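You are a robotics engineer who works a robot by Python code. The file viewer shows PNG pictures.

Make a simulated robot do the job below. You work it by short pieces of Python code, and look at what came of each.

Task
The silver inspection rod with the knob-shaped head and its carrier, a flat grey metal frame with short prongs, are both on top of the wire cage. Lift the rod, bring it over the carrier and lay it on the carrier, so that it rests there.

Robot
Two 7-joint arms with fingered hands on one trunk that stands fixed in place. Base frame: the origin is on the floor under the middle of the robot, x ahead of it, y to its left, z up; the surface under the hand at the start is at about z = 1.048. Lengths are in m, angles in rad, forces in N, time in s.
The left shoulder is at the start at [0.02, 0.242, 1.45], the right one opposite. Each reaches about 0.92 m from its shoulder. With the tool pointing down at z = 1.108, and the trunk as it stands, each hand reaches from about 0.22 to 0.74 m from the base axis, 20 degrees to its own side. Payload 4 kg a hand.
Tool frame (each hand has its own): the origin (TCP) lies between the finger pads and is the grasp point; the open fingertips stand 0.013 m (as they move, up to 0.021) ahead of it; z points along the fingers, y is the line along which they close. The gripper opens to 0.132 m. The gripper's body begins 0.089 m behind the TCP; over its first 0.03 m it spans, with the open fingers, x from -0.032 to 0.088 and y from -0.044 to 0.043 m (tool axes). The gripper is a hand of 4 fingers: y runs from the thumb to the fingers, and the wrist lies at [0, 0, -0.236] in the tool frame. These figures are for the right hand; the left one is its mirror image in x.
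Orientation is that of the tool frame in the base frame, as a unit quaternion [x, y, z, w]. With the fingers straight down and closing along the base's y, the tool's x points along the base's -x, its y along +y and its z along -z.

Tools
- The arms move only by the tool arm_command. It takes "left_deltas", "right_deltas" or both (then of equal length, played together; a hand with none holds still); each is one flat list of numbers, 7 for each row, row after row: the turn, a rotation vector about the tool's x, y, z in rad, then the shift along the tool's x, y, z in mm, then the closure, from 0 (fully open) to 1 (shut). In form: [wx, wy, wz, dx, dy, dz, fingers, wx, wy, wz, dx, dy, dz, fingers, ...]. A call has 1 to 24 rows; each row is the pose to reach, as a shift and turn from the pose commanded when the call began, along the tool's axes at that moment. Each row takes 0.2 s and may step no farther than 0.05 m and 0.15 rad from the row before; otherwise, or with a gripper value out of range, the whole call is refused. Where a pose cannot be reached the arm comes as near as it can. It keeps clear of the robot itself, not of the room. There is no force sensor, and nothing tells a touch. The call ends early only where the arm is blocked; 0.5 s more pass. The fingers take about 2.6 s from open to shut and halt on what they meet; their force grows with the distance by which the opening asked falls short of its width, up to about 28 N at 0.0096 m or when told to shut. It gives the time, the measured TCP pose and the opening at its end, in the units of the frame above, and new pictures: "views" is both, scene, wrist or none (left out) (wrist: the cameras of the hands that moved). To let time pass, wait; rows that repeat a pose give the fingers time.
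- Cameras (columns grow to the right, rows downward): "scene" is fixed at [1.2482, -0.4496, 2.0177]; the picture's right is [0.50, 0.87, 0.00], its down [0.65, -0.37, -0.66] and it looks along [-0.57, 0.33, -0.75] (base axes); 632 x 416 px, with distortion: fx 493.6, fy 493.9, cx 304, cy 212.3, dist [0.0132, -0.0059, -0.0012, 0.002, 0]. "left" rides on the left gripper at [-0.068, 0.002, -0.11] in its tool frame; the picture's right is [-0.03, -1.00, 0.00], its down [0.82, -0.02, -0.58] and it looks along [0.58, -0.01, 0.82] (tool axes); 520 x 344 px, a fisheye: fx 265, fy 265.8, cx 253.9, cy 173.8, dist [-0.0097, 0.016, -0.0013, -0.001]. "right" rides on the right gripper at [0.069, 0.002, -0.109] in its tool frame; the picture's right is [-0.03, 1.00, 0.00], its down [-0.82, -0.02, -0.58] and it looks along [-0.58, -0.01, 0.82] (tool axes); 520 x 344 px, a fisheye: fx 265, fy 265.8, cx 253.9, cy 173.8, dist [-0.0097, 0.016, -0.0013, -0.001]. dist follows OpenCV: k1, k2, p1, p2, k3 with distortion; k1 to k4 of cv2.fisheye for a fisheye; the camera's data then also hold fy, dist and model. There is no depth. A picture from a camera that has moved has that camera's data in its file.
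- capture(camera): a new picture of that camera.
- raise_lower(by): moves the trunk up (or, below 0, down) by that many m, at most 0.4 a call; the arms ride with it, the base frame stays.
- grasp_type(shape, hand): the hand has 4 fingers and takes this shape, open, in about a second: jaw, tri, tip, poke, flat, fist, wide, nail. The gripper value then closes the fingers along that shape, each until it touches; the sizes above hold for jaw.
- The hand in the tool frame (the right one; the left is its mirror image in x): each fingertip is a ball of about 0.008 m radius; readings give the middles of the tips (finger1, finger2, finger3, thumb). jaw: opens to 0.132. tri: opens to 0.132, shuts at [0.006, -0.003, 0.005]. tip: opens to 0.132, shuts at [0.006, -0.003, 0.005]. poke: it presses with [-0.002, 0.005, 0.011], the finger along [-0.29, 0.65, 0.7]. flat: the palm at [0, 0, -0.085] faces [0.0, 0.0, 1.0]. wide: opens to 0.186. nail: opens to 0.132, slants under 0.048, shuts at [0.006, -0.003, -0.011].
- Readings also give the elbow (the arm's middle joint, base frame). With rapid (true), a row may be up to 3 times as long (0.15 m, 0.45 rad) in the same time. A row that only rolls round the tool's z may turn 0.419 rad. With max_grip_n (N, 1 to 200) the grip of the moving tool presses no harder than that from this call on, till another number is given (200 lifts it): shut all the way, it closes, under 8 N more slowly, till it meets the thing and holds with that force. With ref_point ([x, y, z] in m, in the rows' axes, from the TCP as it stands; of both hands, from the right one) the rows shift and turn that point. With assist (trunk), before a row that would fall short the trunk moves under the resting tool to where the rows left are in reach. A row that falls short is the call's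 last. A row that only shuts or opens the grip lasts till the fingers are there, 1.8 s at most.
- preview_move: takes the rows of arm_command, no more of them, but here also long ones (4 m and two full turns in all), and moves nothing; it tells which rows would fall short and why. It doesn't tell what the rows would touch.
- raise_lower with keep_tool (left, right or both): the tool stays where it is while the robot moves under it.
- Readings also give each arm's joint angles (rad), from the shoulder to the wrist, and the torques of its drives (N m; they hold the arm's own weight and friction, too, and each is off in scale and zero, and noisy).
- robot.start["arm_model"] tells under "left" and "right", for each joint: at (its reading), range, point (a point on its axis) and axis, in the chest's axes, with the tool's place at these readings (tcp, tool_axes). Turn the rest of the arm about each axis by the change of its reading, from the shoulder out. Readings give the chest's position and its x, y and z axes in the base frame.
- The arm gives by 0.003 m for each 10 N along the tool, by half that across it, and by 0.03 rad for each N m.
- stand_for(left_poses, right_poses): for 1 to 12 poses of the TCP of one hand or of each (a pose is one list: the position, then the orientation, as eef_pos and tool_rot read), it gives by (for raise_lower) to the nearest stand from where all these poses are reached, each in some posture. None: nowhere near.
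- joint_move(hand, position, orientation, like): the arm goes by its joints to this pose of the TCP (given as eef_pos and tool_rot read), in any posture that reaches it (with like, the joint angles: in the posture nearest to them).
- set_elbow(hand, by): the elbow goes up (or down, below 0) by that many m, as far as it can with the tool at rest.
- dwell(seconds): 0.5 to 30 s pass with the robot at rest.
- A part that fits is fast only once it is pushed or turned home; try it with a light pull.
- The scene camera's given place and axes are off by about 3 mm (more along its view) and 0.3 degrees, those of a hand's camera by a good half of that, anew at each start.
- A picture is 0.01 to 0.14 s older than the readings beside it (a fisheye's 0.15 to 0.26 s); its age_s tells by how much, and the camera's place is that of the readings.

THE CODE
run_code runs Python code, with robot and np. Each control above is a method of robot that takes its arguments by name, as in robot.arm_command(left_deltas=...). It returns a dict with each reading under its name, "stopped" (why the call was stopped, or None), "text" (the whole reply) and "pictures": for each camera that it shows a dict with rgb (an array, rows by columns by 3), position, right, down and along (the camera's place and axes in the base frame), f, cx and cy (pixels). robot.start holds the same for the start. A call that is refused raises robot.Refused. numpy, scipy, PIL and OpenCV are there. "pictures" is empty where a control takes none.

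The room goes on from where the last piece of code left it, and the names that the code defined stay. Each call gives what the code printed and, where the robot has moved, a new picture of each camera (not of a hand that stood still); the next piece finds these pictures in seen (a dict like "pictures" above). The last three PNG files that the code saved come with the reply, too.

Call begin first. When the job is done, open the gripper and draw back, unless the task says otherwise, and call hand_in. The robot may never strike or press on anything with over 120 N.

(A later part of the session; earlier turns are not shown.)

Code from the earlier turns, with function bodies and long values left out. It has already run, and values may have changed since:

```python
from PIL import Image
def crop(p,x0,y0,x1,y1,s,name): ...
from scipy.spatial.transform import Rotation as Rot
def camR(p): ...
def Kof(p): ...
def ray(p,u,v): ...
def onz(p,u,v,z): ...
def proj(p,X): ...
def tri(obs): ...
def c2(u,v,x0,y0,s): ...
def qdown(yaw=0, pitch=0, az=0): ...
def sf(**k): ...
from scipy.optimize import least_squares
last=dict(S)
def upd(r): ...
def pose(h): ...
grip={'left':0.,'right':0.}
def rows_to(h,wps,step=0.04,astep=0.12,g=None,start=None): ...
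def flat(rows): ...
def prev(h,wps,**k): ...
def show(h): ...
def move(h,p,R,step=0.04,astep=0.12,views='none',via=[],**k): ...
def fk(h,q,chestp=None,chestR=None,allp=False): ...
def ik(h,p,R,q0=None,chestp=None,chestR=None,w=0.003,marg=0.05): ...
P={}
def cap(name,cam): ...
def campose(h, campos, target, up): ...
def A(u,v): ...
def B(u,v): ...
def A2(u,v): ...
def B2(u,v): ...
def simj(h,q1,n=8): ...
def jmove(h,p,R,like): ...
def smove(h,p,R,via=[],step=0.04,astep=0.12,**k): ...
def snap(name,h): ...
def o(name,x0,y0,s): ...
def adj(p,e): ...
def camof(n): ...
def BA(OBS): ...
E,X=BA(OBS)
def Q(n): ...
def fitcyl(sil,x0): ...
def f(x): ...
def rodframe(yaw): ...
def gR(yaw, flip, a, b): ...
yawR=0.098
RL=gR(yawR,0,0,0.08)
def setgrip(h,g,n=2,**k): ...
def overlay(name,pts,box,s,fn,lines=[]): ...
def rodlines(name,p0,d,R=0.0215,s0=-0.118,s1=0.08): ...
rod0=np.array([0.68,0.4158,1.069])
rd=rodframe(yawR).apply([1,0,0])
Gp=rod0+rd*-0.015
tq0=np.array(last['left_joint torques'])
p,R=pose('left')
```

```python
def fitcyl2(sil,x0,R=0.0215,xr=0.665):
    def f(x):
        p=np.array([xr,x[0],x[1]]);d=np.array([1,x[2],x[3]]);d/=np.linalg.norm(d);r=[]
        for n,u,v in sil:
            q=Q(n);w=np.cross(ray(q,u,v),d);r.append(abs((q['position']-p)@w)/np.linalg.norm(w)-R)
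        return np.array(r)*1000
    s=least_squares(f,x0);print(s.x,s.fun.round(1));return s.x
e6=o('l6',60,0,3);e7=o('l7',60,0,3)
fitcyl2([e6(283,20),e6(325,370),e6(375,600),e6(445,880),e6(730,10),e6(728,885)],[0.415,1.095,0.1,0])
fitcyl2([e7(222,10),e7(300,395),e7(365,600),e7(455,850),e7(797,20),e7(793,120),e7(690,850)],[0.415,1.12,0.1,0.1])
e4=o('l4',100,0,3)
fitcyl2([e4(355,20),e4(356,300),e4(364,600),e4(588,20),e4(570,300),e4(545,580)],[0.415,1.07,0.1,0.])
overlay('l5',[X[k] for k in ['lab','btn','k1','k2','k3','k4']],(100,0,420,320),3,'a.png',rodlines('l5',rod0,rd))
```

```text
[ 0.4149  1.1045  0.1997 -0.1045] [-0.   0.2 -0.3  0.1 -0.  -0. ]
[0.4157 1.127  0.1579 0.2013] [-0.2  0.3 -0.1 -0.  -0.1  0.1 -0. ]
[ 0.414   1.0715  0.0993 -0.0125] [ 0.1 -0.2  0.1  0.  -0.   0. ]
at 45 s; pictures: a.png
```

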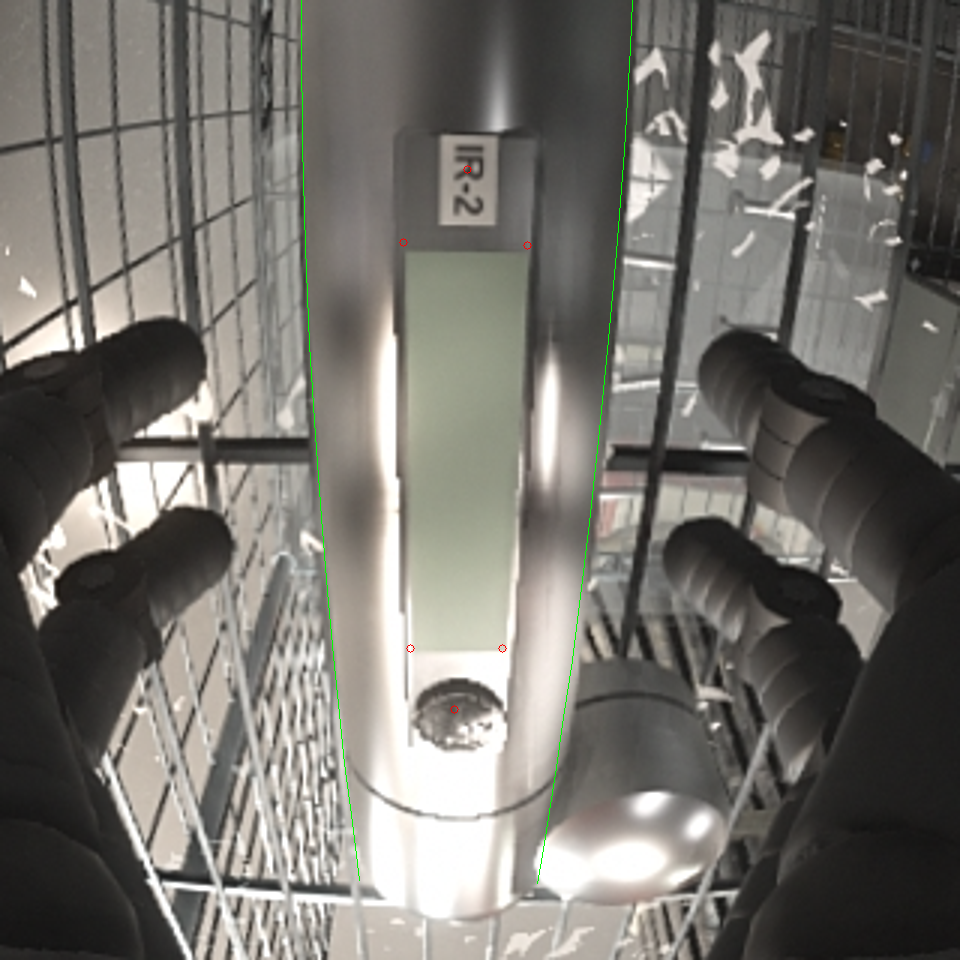

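```python
def hitcyl(ob,x,R=0.0215,xr=0.665):
    n,u,v=ob;q=Q(n);p=np.array([xr,x[0],x[1]]);d=np.array([1,x[2],x[3]]);d/=np.linalg.norm(d)
    r=ray(q,u,v);o_=q['position']-p;rp=r-d*(r@d);op=o_-d*(o_@d)
    A_,B_,C_=rp@rp,2*rp@op,op@op-R*R;t=(-B_-np.sqrt(max(0,B_*B_-4*A_*C_)))/2/A_
    h=o_+t*r;l=np.cross([0,0,1],d);l/=np.linalg.norm(l);up=np.cross(d,l)
    return round(h@d,4),round(np.degrees(np.arctan2(-h@l,h@up)),1)
print('l6',hitcyl(e6(697,20),[0.4149,1.1045,0.1997,-0.1045]),'l7',hitcyl(e7(752,150),[0.4157,1.127,0.1579,0.2013]))
e5=o('l5',100,0,3);print('l5',hitcyl(e5(393,130),[0.414,1.0705,0.099,0]),hitcyl(e5(542,133),[0.414,1.0705,0.099,0]))
p,R=pose('left')
smove('left',[0.666,0.420,1.067],RL,step=0.005)
smove('left',[0.665,0.438,1.066],RL,step=0.004)
snap('l8','left');show('left')
cap('s3','scene');crop(P['s3'],420,110,560,230,7,'a.png')
```

```text
l6 (np.float64(0.0628), np.float64(50.2)) l7 (np.float64(0.0585), np.float64(47.9))
l5 (np.float64(0.0549), np.float64(-22.1)) (np.float64(0.055), np.float64(22.1))
move left err mm [ 1.  -1.3  0.1] rad 0.007 stopped None
move left err mm [-0.8  0.7  0.9] rad 0.003 stopped None
left pos [0.6642 0.4386 1.0668] z [ 0.0816  0.0081 -0.9966] y [-0.0999  0.995  -0.0001] open 0.0066 q [1.433, 0.663, -1.468, 0.759, -1.676, 1.415, -1.377] elbow [0.3186, 0.4347, 1.3301]
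at 48 s; pictures: scene, left, a.png
```

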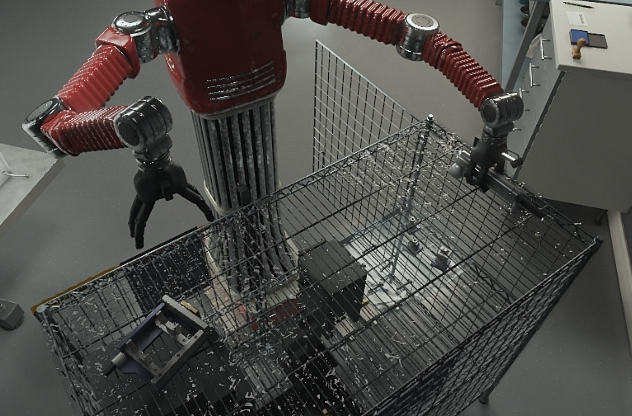

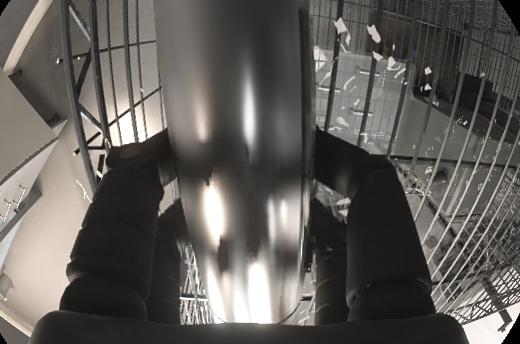

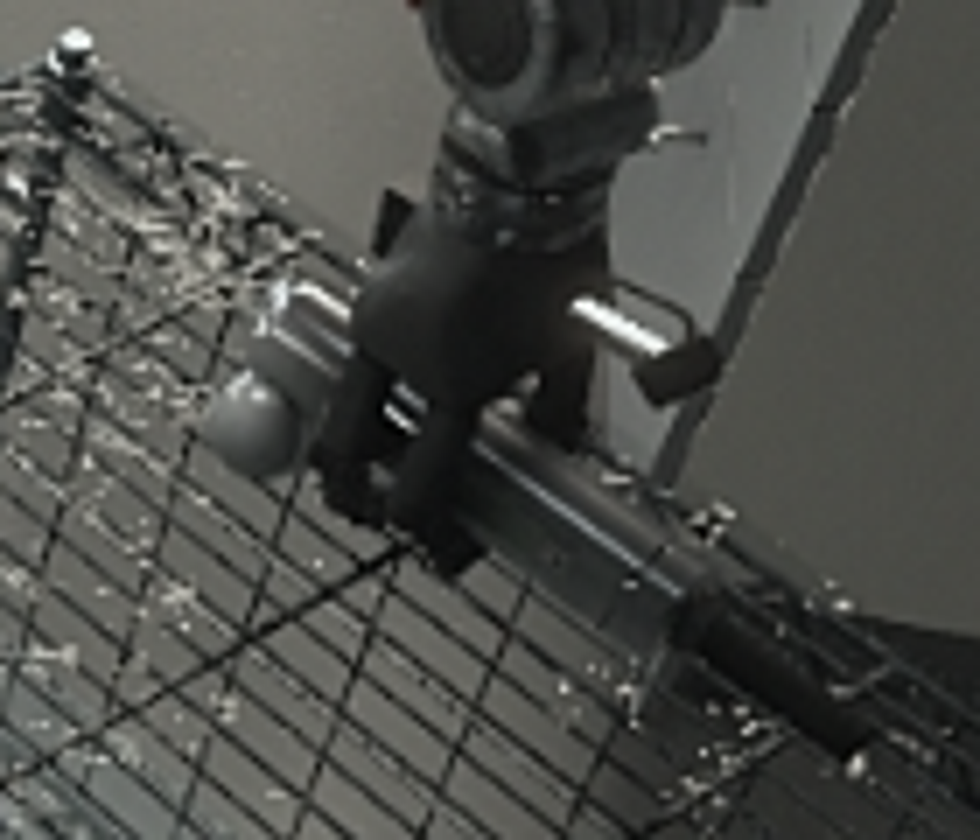

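```python
overlay('l8',[],(60,0,460,344),3,'b.png')
```

```text
at 48 s; pictures: b.png
```

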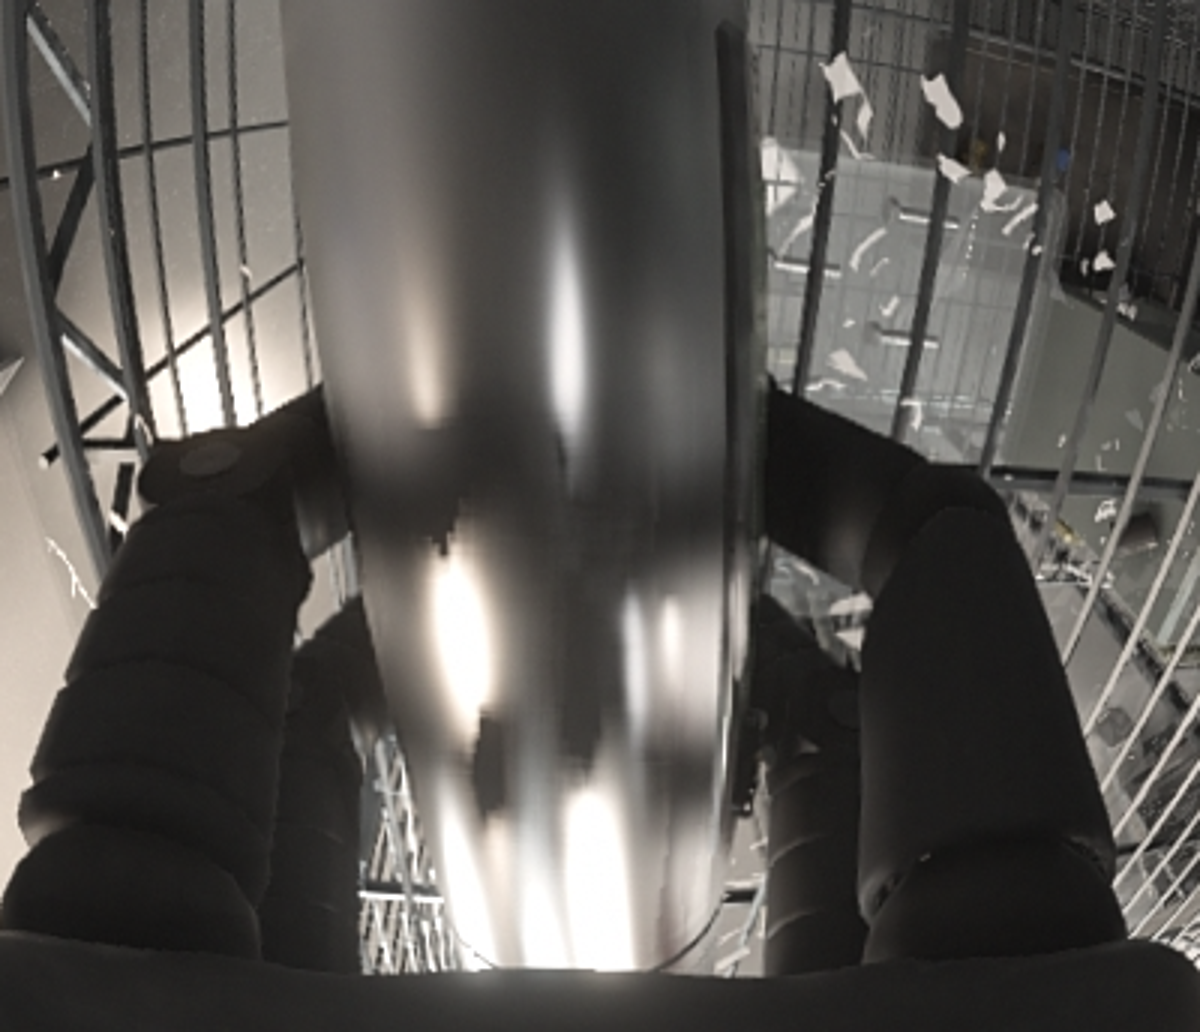

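```python
Rt=gR(yawR,0,-0.38,0.08);Pa=np.array([0.655,0.405,1.108])
pt=Pa+Rt.apply([0,0,0.036]);print(pt,ik('left',pt,Rt))
p,R=pose('left')
smove('left',pt,Rt,via=[(p+[0,0,0.009],R)],step=0.005,astep=0.03)
snap('l9','left');show('left')
cap('s4','scene');crop(P['s4'],420,110,560,230,7,'a.png')
overlay('l9',[],(60,0,460,344),3,'b.png')
```

```text
[0.6591 0.392  1.0747] (array([ 1.3491,  0.7008, -1.2862,  0.7246, -1.4137,  1.4162, -1.5066]), np.float64(1.66344813503828e-05))
move left err mm [ 0.3  0.1 -0.9] rad 0.009 stopped None
left pos [0.6594 0.3921 1.0738] z [ 0.1178 -0.3579 -0.9263] y [-0.0752  0.9269 -0.3677] open 0.0065 q [1.351, 0.714, -1.293, 0.75, -1.414, 1.41, -1.494] elbow [0.3031, 0.4503, 1.3168]
at 52 s; pictures: scene, left, a.png, b.png
```

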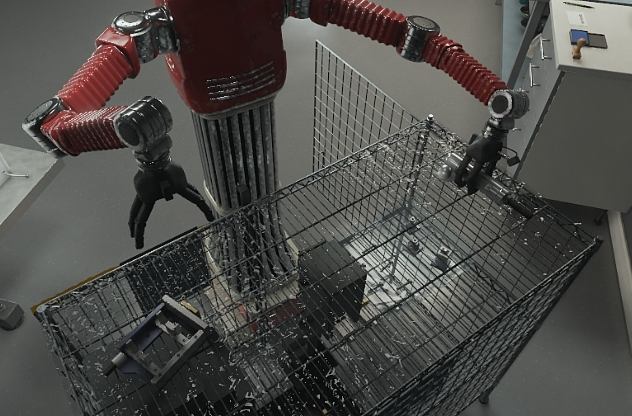

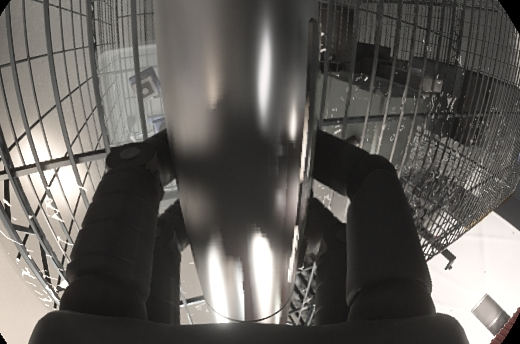

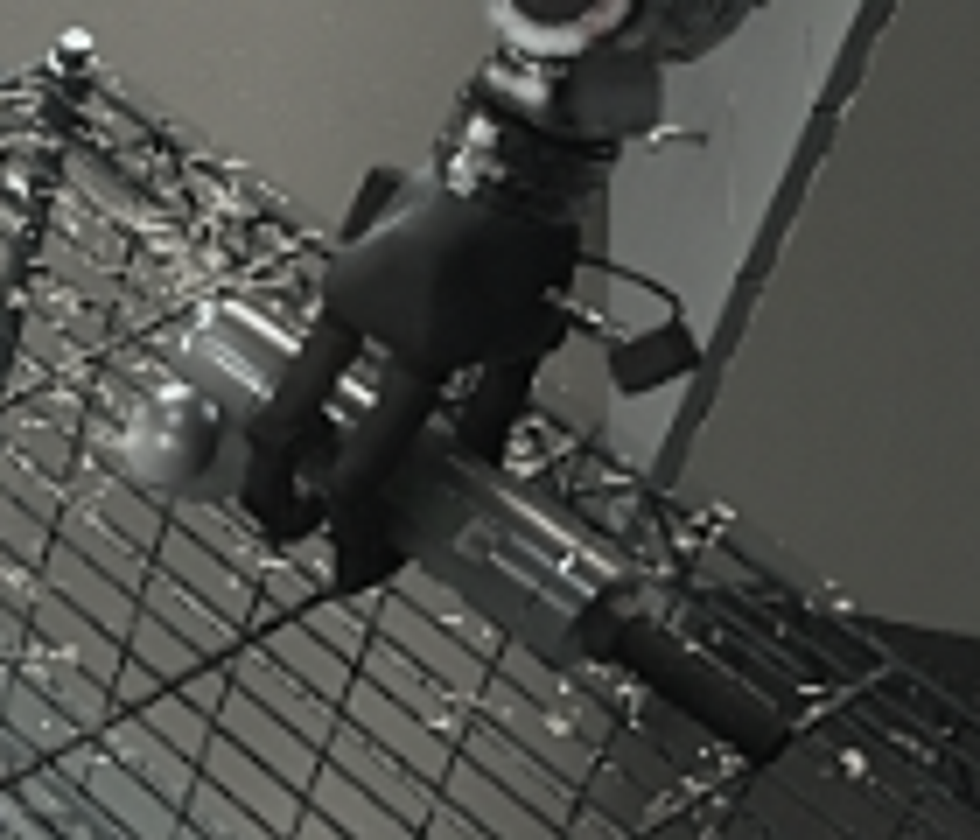

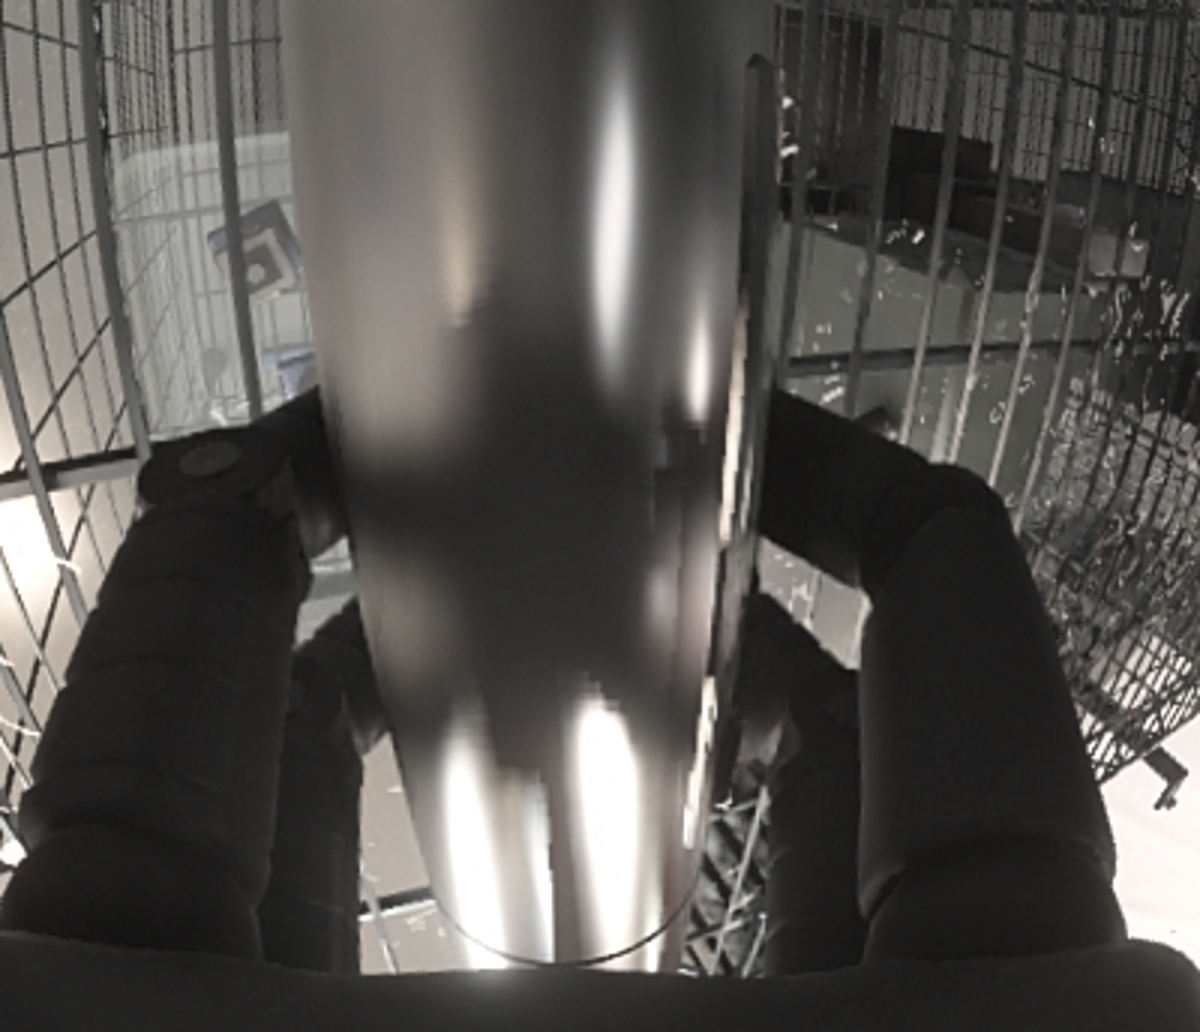

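```python
def gmove(h,p,R,g1,n,**k):
    p0,R0=pose(h);g0=grip[h];rows=[];rv=(R0.inv()*R).as_rotvec();dp=R0.inv().apply(np.array(p)-p0)*1000
    for i in range(1,n+1):
        t=i/n;rows.append(list(rv*t)+list(dp*t)+[g0+(g1-g0)*t])
    r=upd(robot.arm_command(**{h+'_deltas':flat(rows)},**k));grip[h]=g1
    print('gmove',h,pose(h)[0],'opening',last[h+'_opening'],last[h+'_fingertips'],r['stopped']);return r
p,R=pose('left')
gmove('left',p+[0,0.008,0.0],R,0.8,8)
snap('l10','left')
cap('s5','scene');crop(P['s5'],420,110,560,230,7,'a.png')
```

```text
gmove left [0.6579 0.3996 1.0732] opening 0.0292 [[-0.0178, 0.0247, 0.0049], [0.0179, 0.021, 0.0048], [0.018, -0.022, 0.0057], [-0.0179, -0.0218, 0.0047]] None
at 55 s; pictures: scene, left, a.png
```

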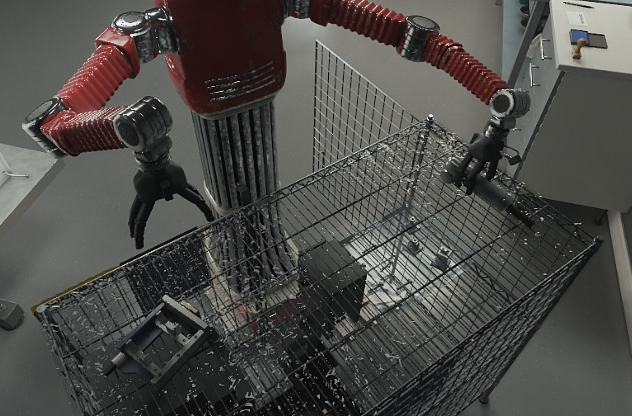

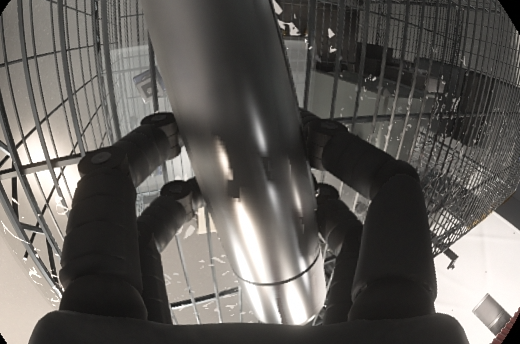

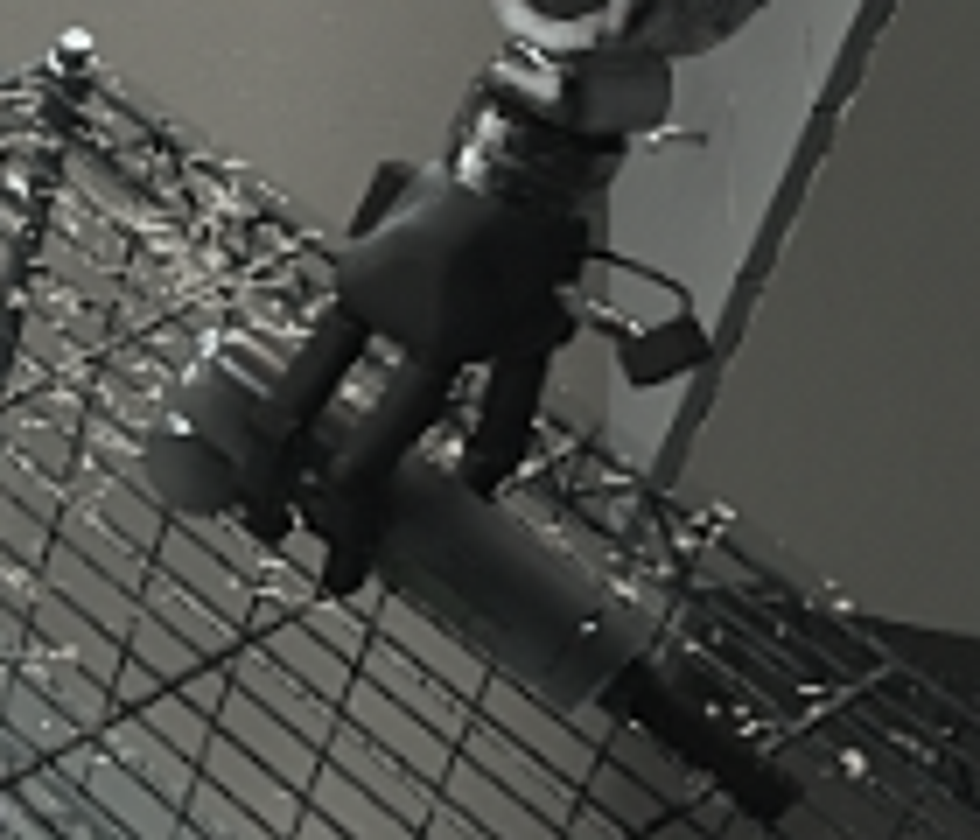

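```python
overlay('l10',[],(60,0,460,344),3,'b.png')
```

```text
at 55 s; pictures: b.png
```

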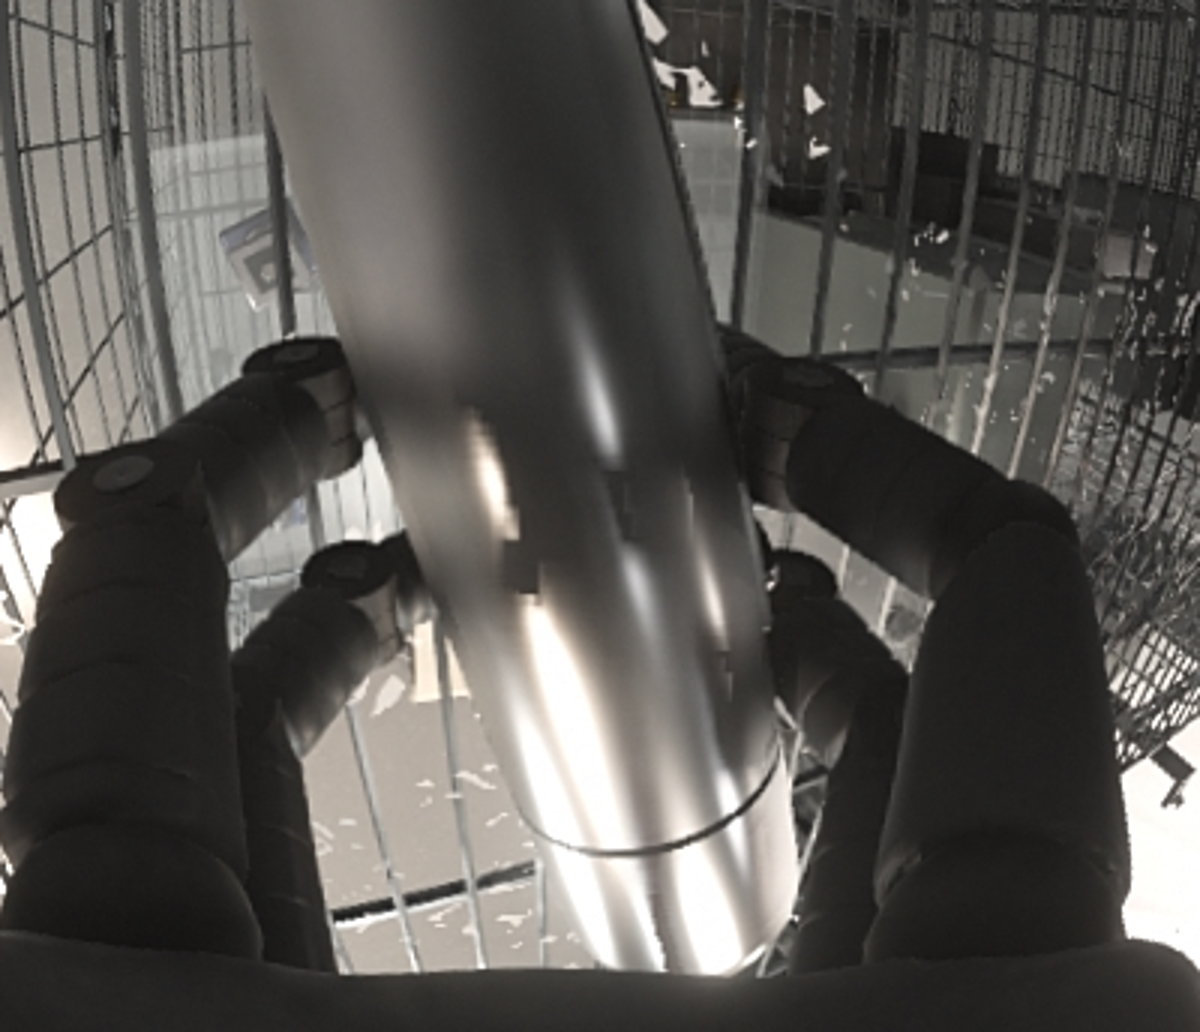

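```python
e10=o('l10',60,0,3)
x10=fitcyl2([e10(245,10),e10(345,350),e10(440,610),e10(520,805),e10(628,10),e10(770,660),e10(785,760)],[0.41,1.10,0.2,-0.1])
print(hitcyl(e10(628,10),x10),hitcyl(e10(630,853),x10),hitcyl(e10(765,600),x10))
e9=o('l9',60,0,3)
x9=fitcyl2([e9(288,10),e9(322,390),e9(365,620),e9(435,895),e9(776,20),e9(697,885)],[0.41,1.10,0.2,-0.1])
print(hitcyl(e9(745,70),x9),hitcyl(e9(570,963),x9))
```

```text
[ 0.4068  1.093   0.3159 -0.2105] [-0.1  0.1 -0.  -0.  -0.  -0.   0. ]
(np.float64(0.0576), np.float64(64.0)) (np.float64(-0.044), np.float64(-28.9)) (np.float64(-0.0201), np.float64(63.8))
[ 0.4087  1.1084  0.1213 -0.0091] [-0.2  0.2  0.1 -0.1 -0.  -0. ]
(np.float64(0.0528), np.float64(28.8)) (np.float64(-0.0519), np.float64(-18.2))
at 55 s; pictures: none, as the robot has not moved
```

```python
p,R=pose('left')
gmove('left',p+[0,0.002,0.003],gR(yawR+0.05,0,-0.28,0.08),0.62,10)
gmove('left',[0.660,0.404,1.085],gR(yawR+0.15,0,0,0.08),0.35,10)
snap('l11','left')
cap('s6','scene');crop(P['s6'],420,110,560,230,7,'a.png')
overlay('l11',[],(60,0,460,344),3,'b.png')
```

```text
gmove left [0.6582 0.4011 1.076 ] opening 0.0497 [[-0.0184, 0.0331, 0.0056], [0.0188, 0.0324, 0.0053], [0.0183, -0.0323, 0.0051], [-0.0183, -0.0329, 0.005]] None
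gmove left [0.6593 0.4042 1.0867] opening 0.0829 [[-0.0182, 0.05, 0.0056], [0.0185, 0.05, 0.0051], [0.0184, -0.051, 0.0051], [-0.0179, -0.0506, 0.0044]] None
at 60 s; pictures: scene, left, a.png, b.png
```

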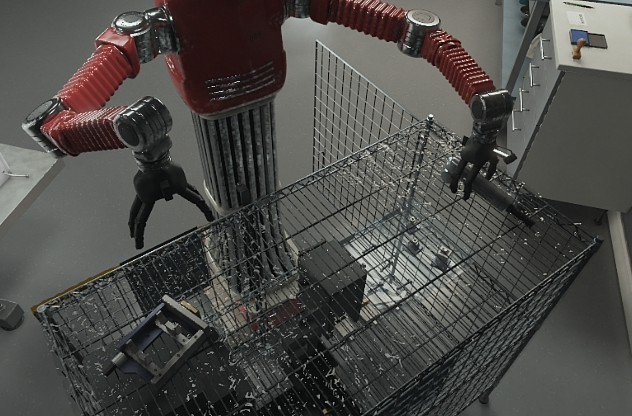

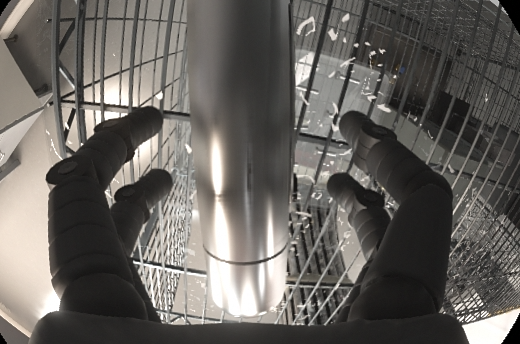

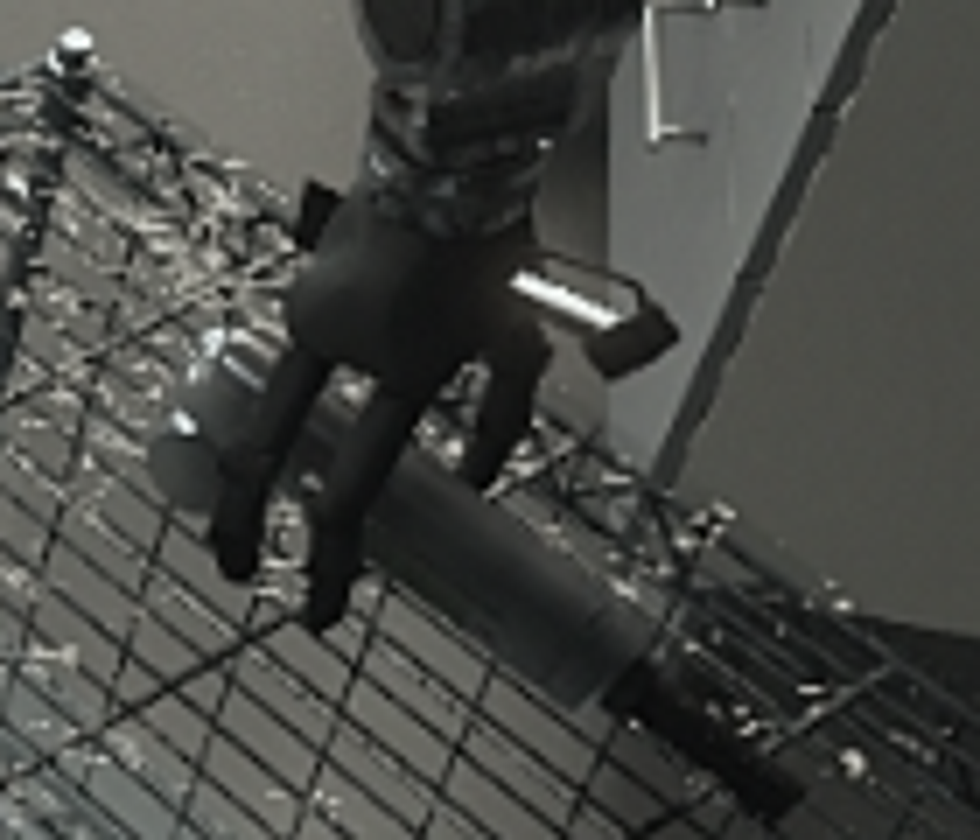

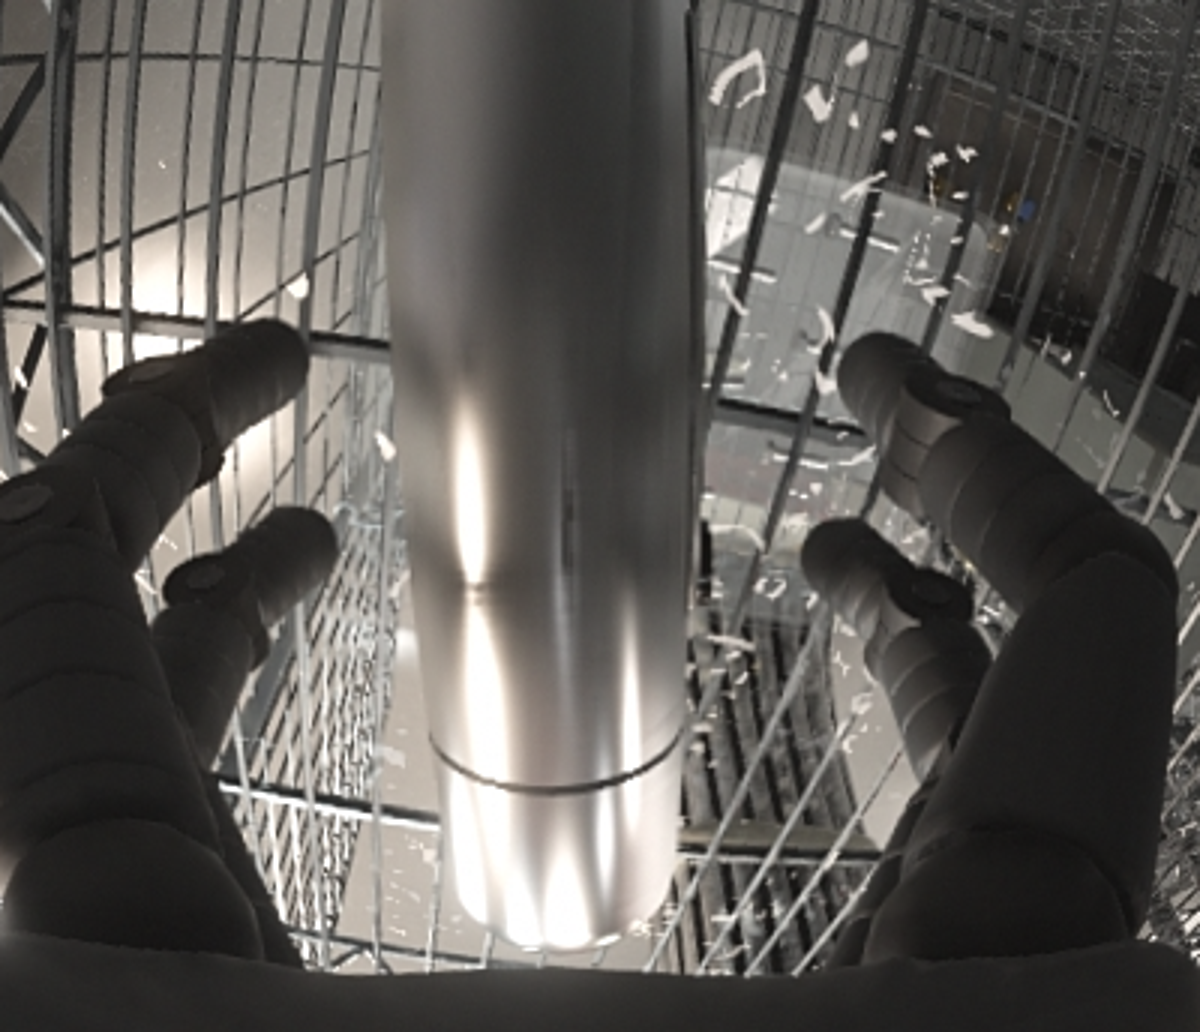

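```python
e11=o('l11',60,0,3)
s11=[e11(381,10),e11(390,350),e11(412,600),e11(430,738),e11(686,5),e11(686,715)]
x11=fitcyl2(s11,[0.41,1.10,0.2,-0.1]);print(hitcyl(e11(555,792),x11))
def frame_from(d):
    d=np.array(d,float);d/=np.linalg.norm(d);l=np.cross([0,0,1],d);l/=np.linalg.norm(l);return Rot.from_matrix(np.c_[d,l,np.cross(d,l)])
def gR2(F,flip,a,b): return F*Rot.from_rotvec([a,0,0])*Rot.from_rotvec([0,-b,0])*Rot.from_euler('z',np.pi*flip)*Rot.from_quat([0,1,0,0])
F=frame_from([1,x11[2],x11[3]]);dd=F.apply([1,0,0])
ring=np.array([0.665,x11[0],x11[1]])+dd*hitcyl(e11(555,792),x11)[0];print('ring',ring)
G=ring+dd*0.032
for a_ in [0.5,0.65,0.75]:
  for b_ in [0.15,0.2,0.25,0.3]:
    q,e=ik('left',G,gR2(F,0,a_,b_));print(a_,b_,q,round(e,4))
```

```text
[ 0.4113  1.0932  0.305  -0.2334] [-0.1  0.1  0.1 -0.1 -0.  -0. ]
(np.float64(-0.044), np.float64(1.2))
ring [0.6239 0.3988 1.1027]
0.5 0.15 [ 1.5004  0.2649 -1.6966  0.3678 -1.8983  1.6845 -1.2659] 0.0003
0.5 0.2 [ 1.5134  0.3702 -1.6978  0.5933 -1.9065  1.6774 -1.1543] 0.0001
0.5 0.25 [ 1.52    0.4364 -1.697   0.7363 -1.9255  1.6586 -1.0842] 0.0
0.5 0.3 [ 1.5233  0.4891 -1.6951  0.8499 -1.9507  1.6369 -1.029 ] 0.0
0.65 0.15 [ 1.4724  0.1498 -1.7659  0.2202 -1.975   1.6835 -1.322 ] 0.0017
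0.65 0.2 [ 1.4998  0.2886 -1.769   0.5201 -1.9754  1.7019 -1.1771] 0.0001
0.65 0.25 [ 1.5128  0.3635 -1.7682  0.6832 -1.9921  1.6922 -1.0994] 0.0
0.65 0.3 [ 1.5205  0.42   -1.7662  0.806  -2.0157  1.6765 -1.042 ] 0.0
0.75 0.15 [ 1.4538  0.1114 -1.8117  0.1971 -2.0238  1.6923 -1.3238] 0.0044
0.75 0.2 [ 1.4828  0.2286 -1.8169  0.4541 -2.0214  1.7122 -1.2017] 0.0002
0.75 0.25 [ 1.502   0.3133 -1.8162  0.6401 -2.0353  1.7112 -1.1148] 0.0001
0.75 0.3 [ 1.5134  0.3732 -1.8144  0.7715 -2.0574  1.6999 -1.0548] 0.0
at 60 s; pictures: none, as the robot has not moved
```

```python
RG=gR2(F,0,0.72,0.25);zt=RG.apply([0,0,1])
p,R=pose('left')
smove('left',p+[-0.005,0,0.07],R,step=0.015)
snap('l12','left')
smove('left',G-zt*0.06,RG,step=0.015,astep=0.07)
snap('l13','left');show('left')
overlay('l13',[],(60,0,460,344),3,'b.png',rodlines('l13',ring+dd*0.072,dd))
overlay('l12',[],(60,0,460,344),3,'a.png',rodlines('l12',ring+dd*0.072,dd))
```

```text
move left err mm [ 1.2 -0.5  0. ] rad 0.003 stopped None
move left err mm [-0.8 -0.3 -1.2] rad 0.007 stopped None
left pos [0.6593 0.3695 1.1405] z [-0.1085  0.6367 -0.7634] y [-0.0878  0.7588  0.6453] open 0.0831 q [1.571, 0.267, -1.782, 0.641, -2.009, 1.796, -1.108] elbow [0.3717, 0.305, 1.3616]
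at 66 s; pictures: scene, left, b.png, a.png
```

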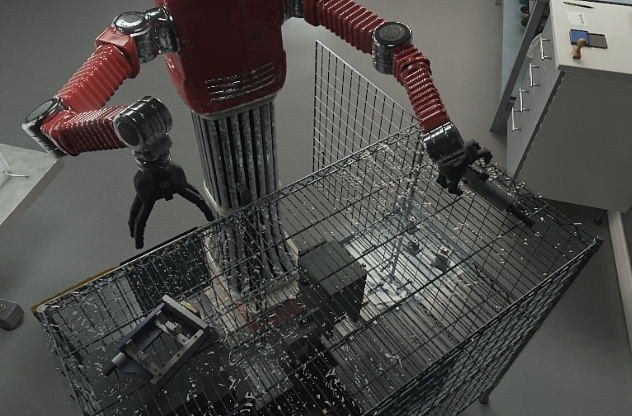

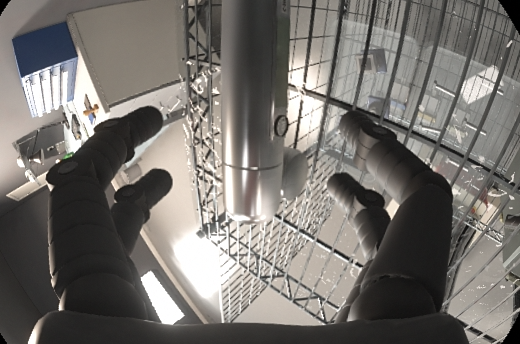

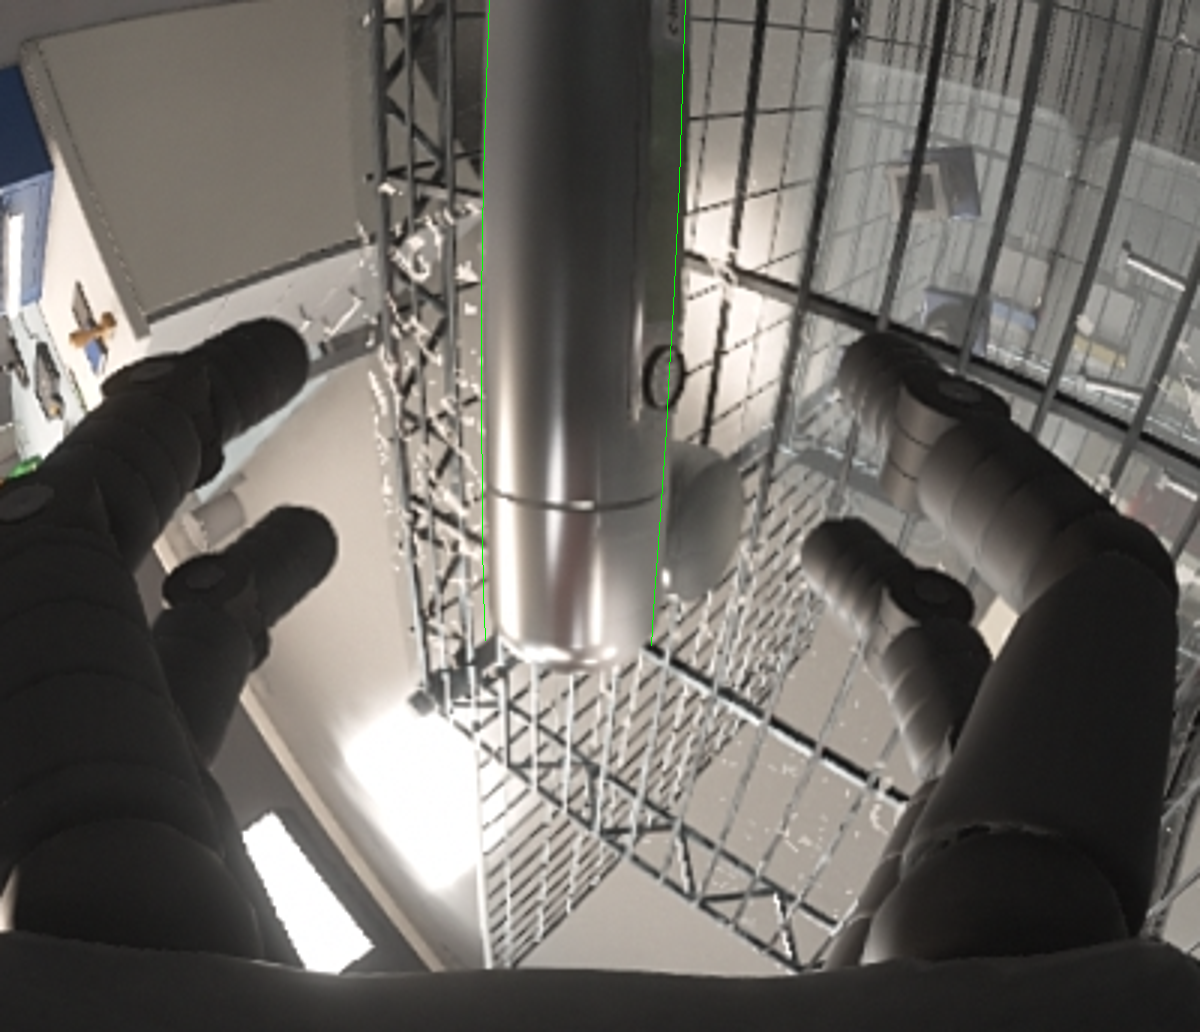

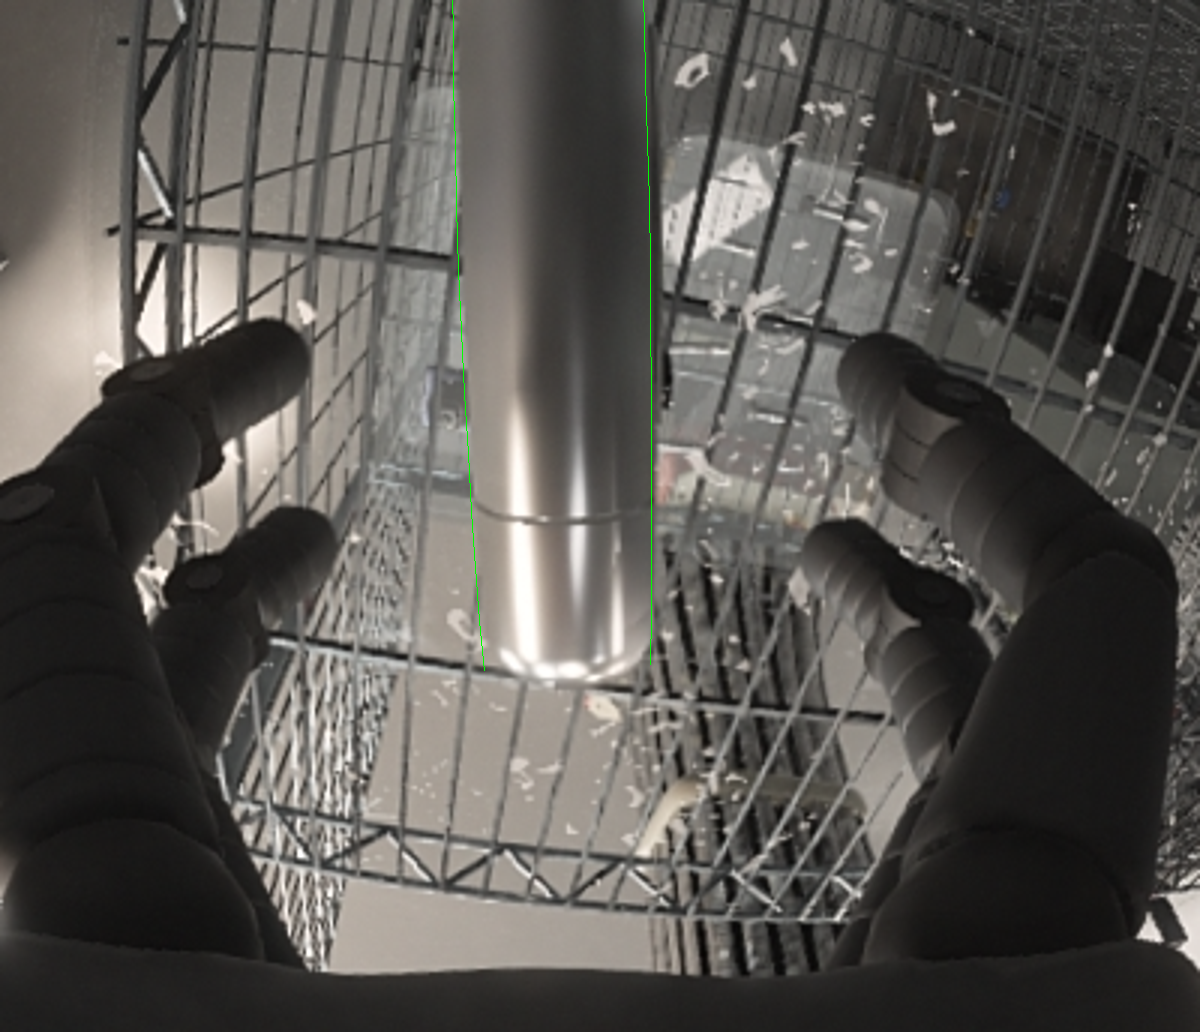

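```python
setgrip('left',0.45,1)
smove('left',G-zt*0.02,RG,step=0.01)
smove('left',G-zt*0.003,RG,step=0.006)
def settle(h,p,R,n=3,tol=0.0012):
    for i in range(n):
        if np.linalg.norm(pose(h)[0]-p)<tol: break
        move(h,p,R,step=0.01)
settle('left',G-zt*0.003,RG)
snap('l14','left');show('left')
overlay('l14',[],(60,0,460,344),3,'a.png',rodlines('l14',ring+dd*0.072,dd))
```

```text
left grip 0.45 opening 0.0728 [[-0.0185, 0.0435, 0.0048], [0.0181, 0.044, 0.0052], [0.0181, -0.0433, 0.0048], [-0.0179, -0.0449, 0.0049]] None
move left err mm [ 0.6  1.8 -0.2] rad 0.003 stopped None
move left err mm [-0.  -2.3  0. ] rad 0.005 stopped None
move left err mm [0.3 1.6 0.6] rad 0.01 stopped None
move left err mm [ 0.2 -1.  -0.3] rad 0.007 stopped None
left pos [0.6544 0.4051 1.0979] z [-0.1105  0.6321 -0.767 ] y [-0.0768  0.7639  0.6407] open 0.0725 q [1.515, 0.333, -1.796, 0.665, -2.019, 1.717, -1.115] elbow [0.3639, 0.3284, 1.3439]
at 71 s; pictures: scene, left, a.png
```

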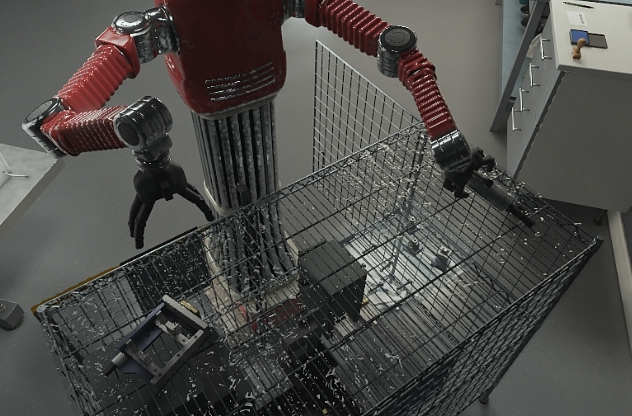

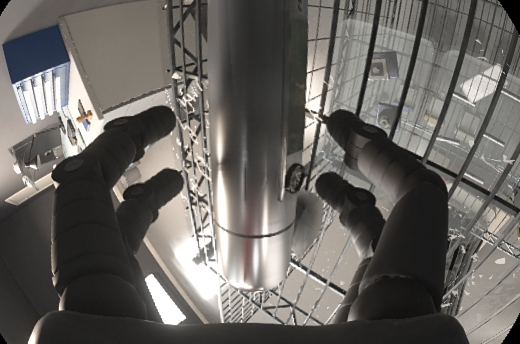

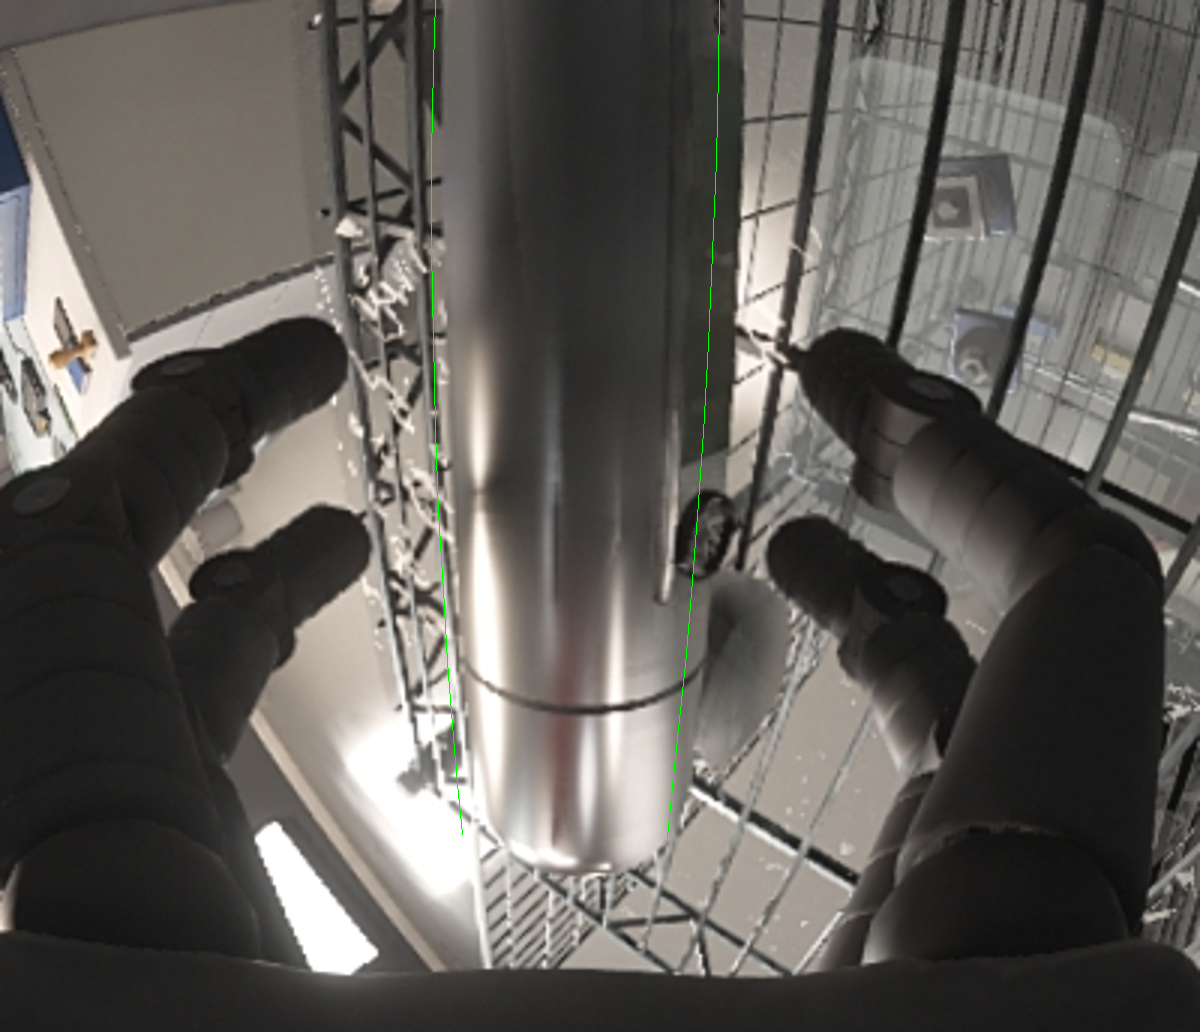

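```python
r=upd(robot.arm_command(left_deltas=[0,0,0,0,-2,0,0.45]))
print(pose('left')[0])
def closeto(h,g1,n,**k):
    g0=grip[h];rows=[[0,0,0,0,0,0,g0+(g1-g0)*i/n] for i in range(1,n+1)]
    r=upd(robot.arm_command(**{h+'_deltas':flat(rows)},**k));grip[h]=g1
    print(h,'grip',g1,'opening',last[h+'_opening'],last[h+'_fingertips'],r['stopped'])
closeto('left',0.64,2,max_grip_n=15)
snap('l15','left')
closeto('left',0.73,3)
snap('l16','left');show('left');print(last['left_fingertips'])
Image.fromarray(np.hstack([P['l15']['rgb'],P['l16']['rgb']])).resize((1560,516)).save('a.png')
```

```text
[0.6539 0.4058 1.0979]
left grip 0.64 opening 0.0458 [[-0.0185, 0.0305, 0.0057], [0.0185, 0.0311, 0.0058], [0.0177, -0.0323, 0.0052], [-0.0183, -0.0322, 0.0057]] None
left grip 0.73 opening 0.0403 [[-0.0178, 0.0278, 0.0048], [0.0183, 0.0261, 0.0033], [0.0177, -0.0274, 0.0045], [-0.017, -0.0262, 0.005]] None
left pos [0.6539 0.4061 1.098 ] z [-0.1087  0.6323 -0.7671] y [-0.0775  0.7639  0.6406] open 0.0403 q [1.511, 0.335, -1.796, 0.67, -2.019, 1.717, -1.108] elbow [0.3682, 0.3267, 1.3402]
[[-0.0178, 0.0278, 0.0048], [0.0183, 0.0261, 0.0033], [0.0177, -0.0274, 0.0045], [-0.017, -0.0262, 0.005]]
at 76 s; pictures: scene, left, a.png
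```

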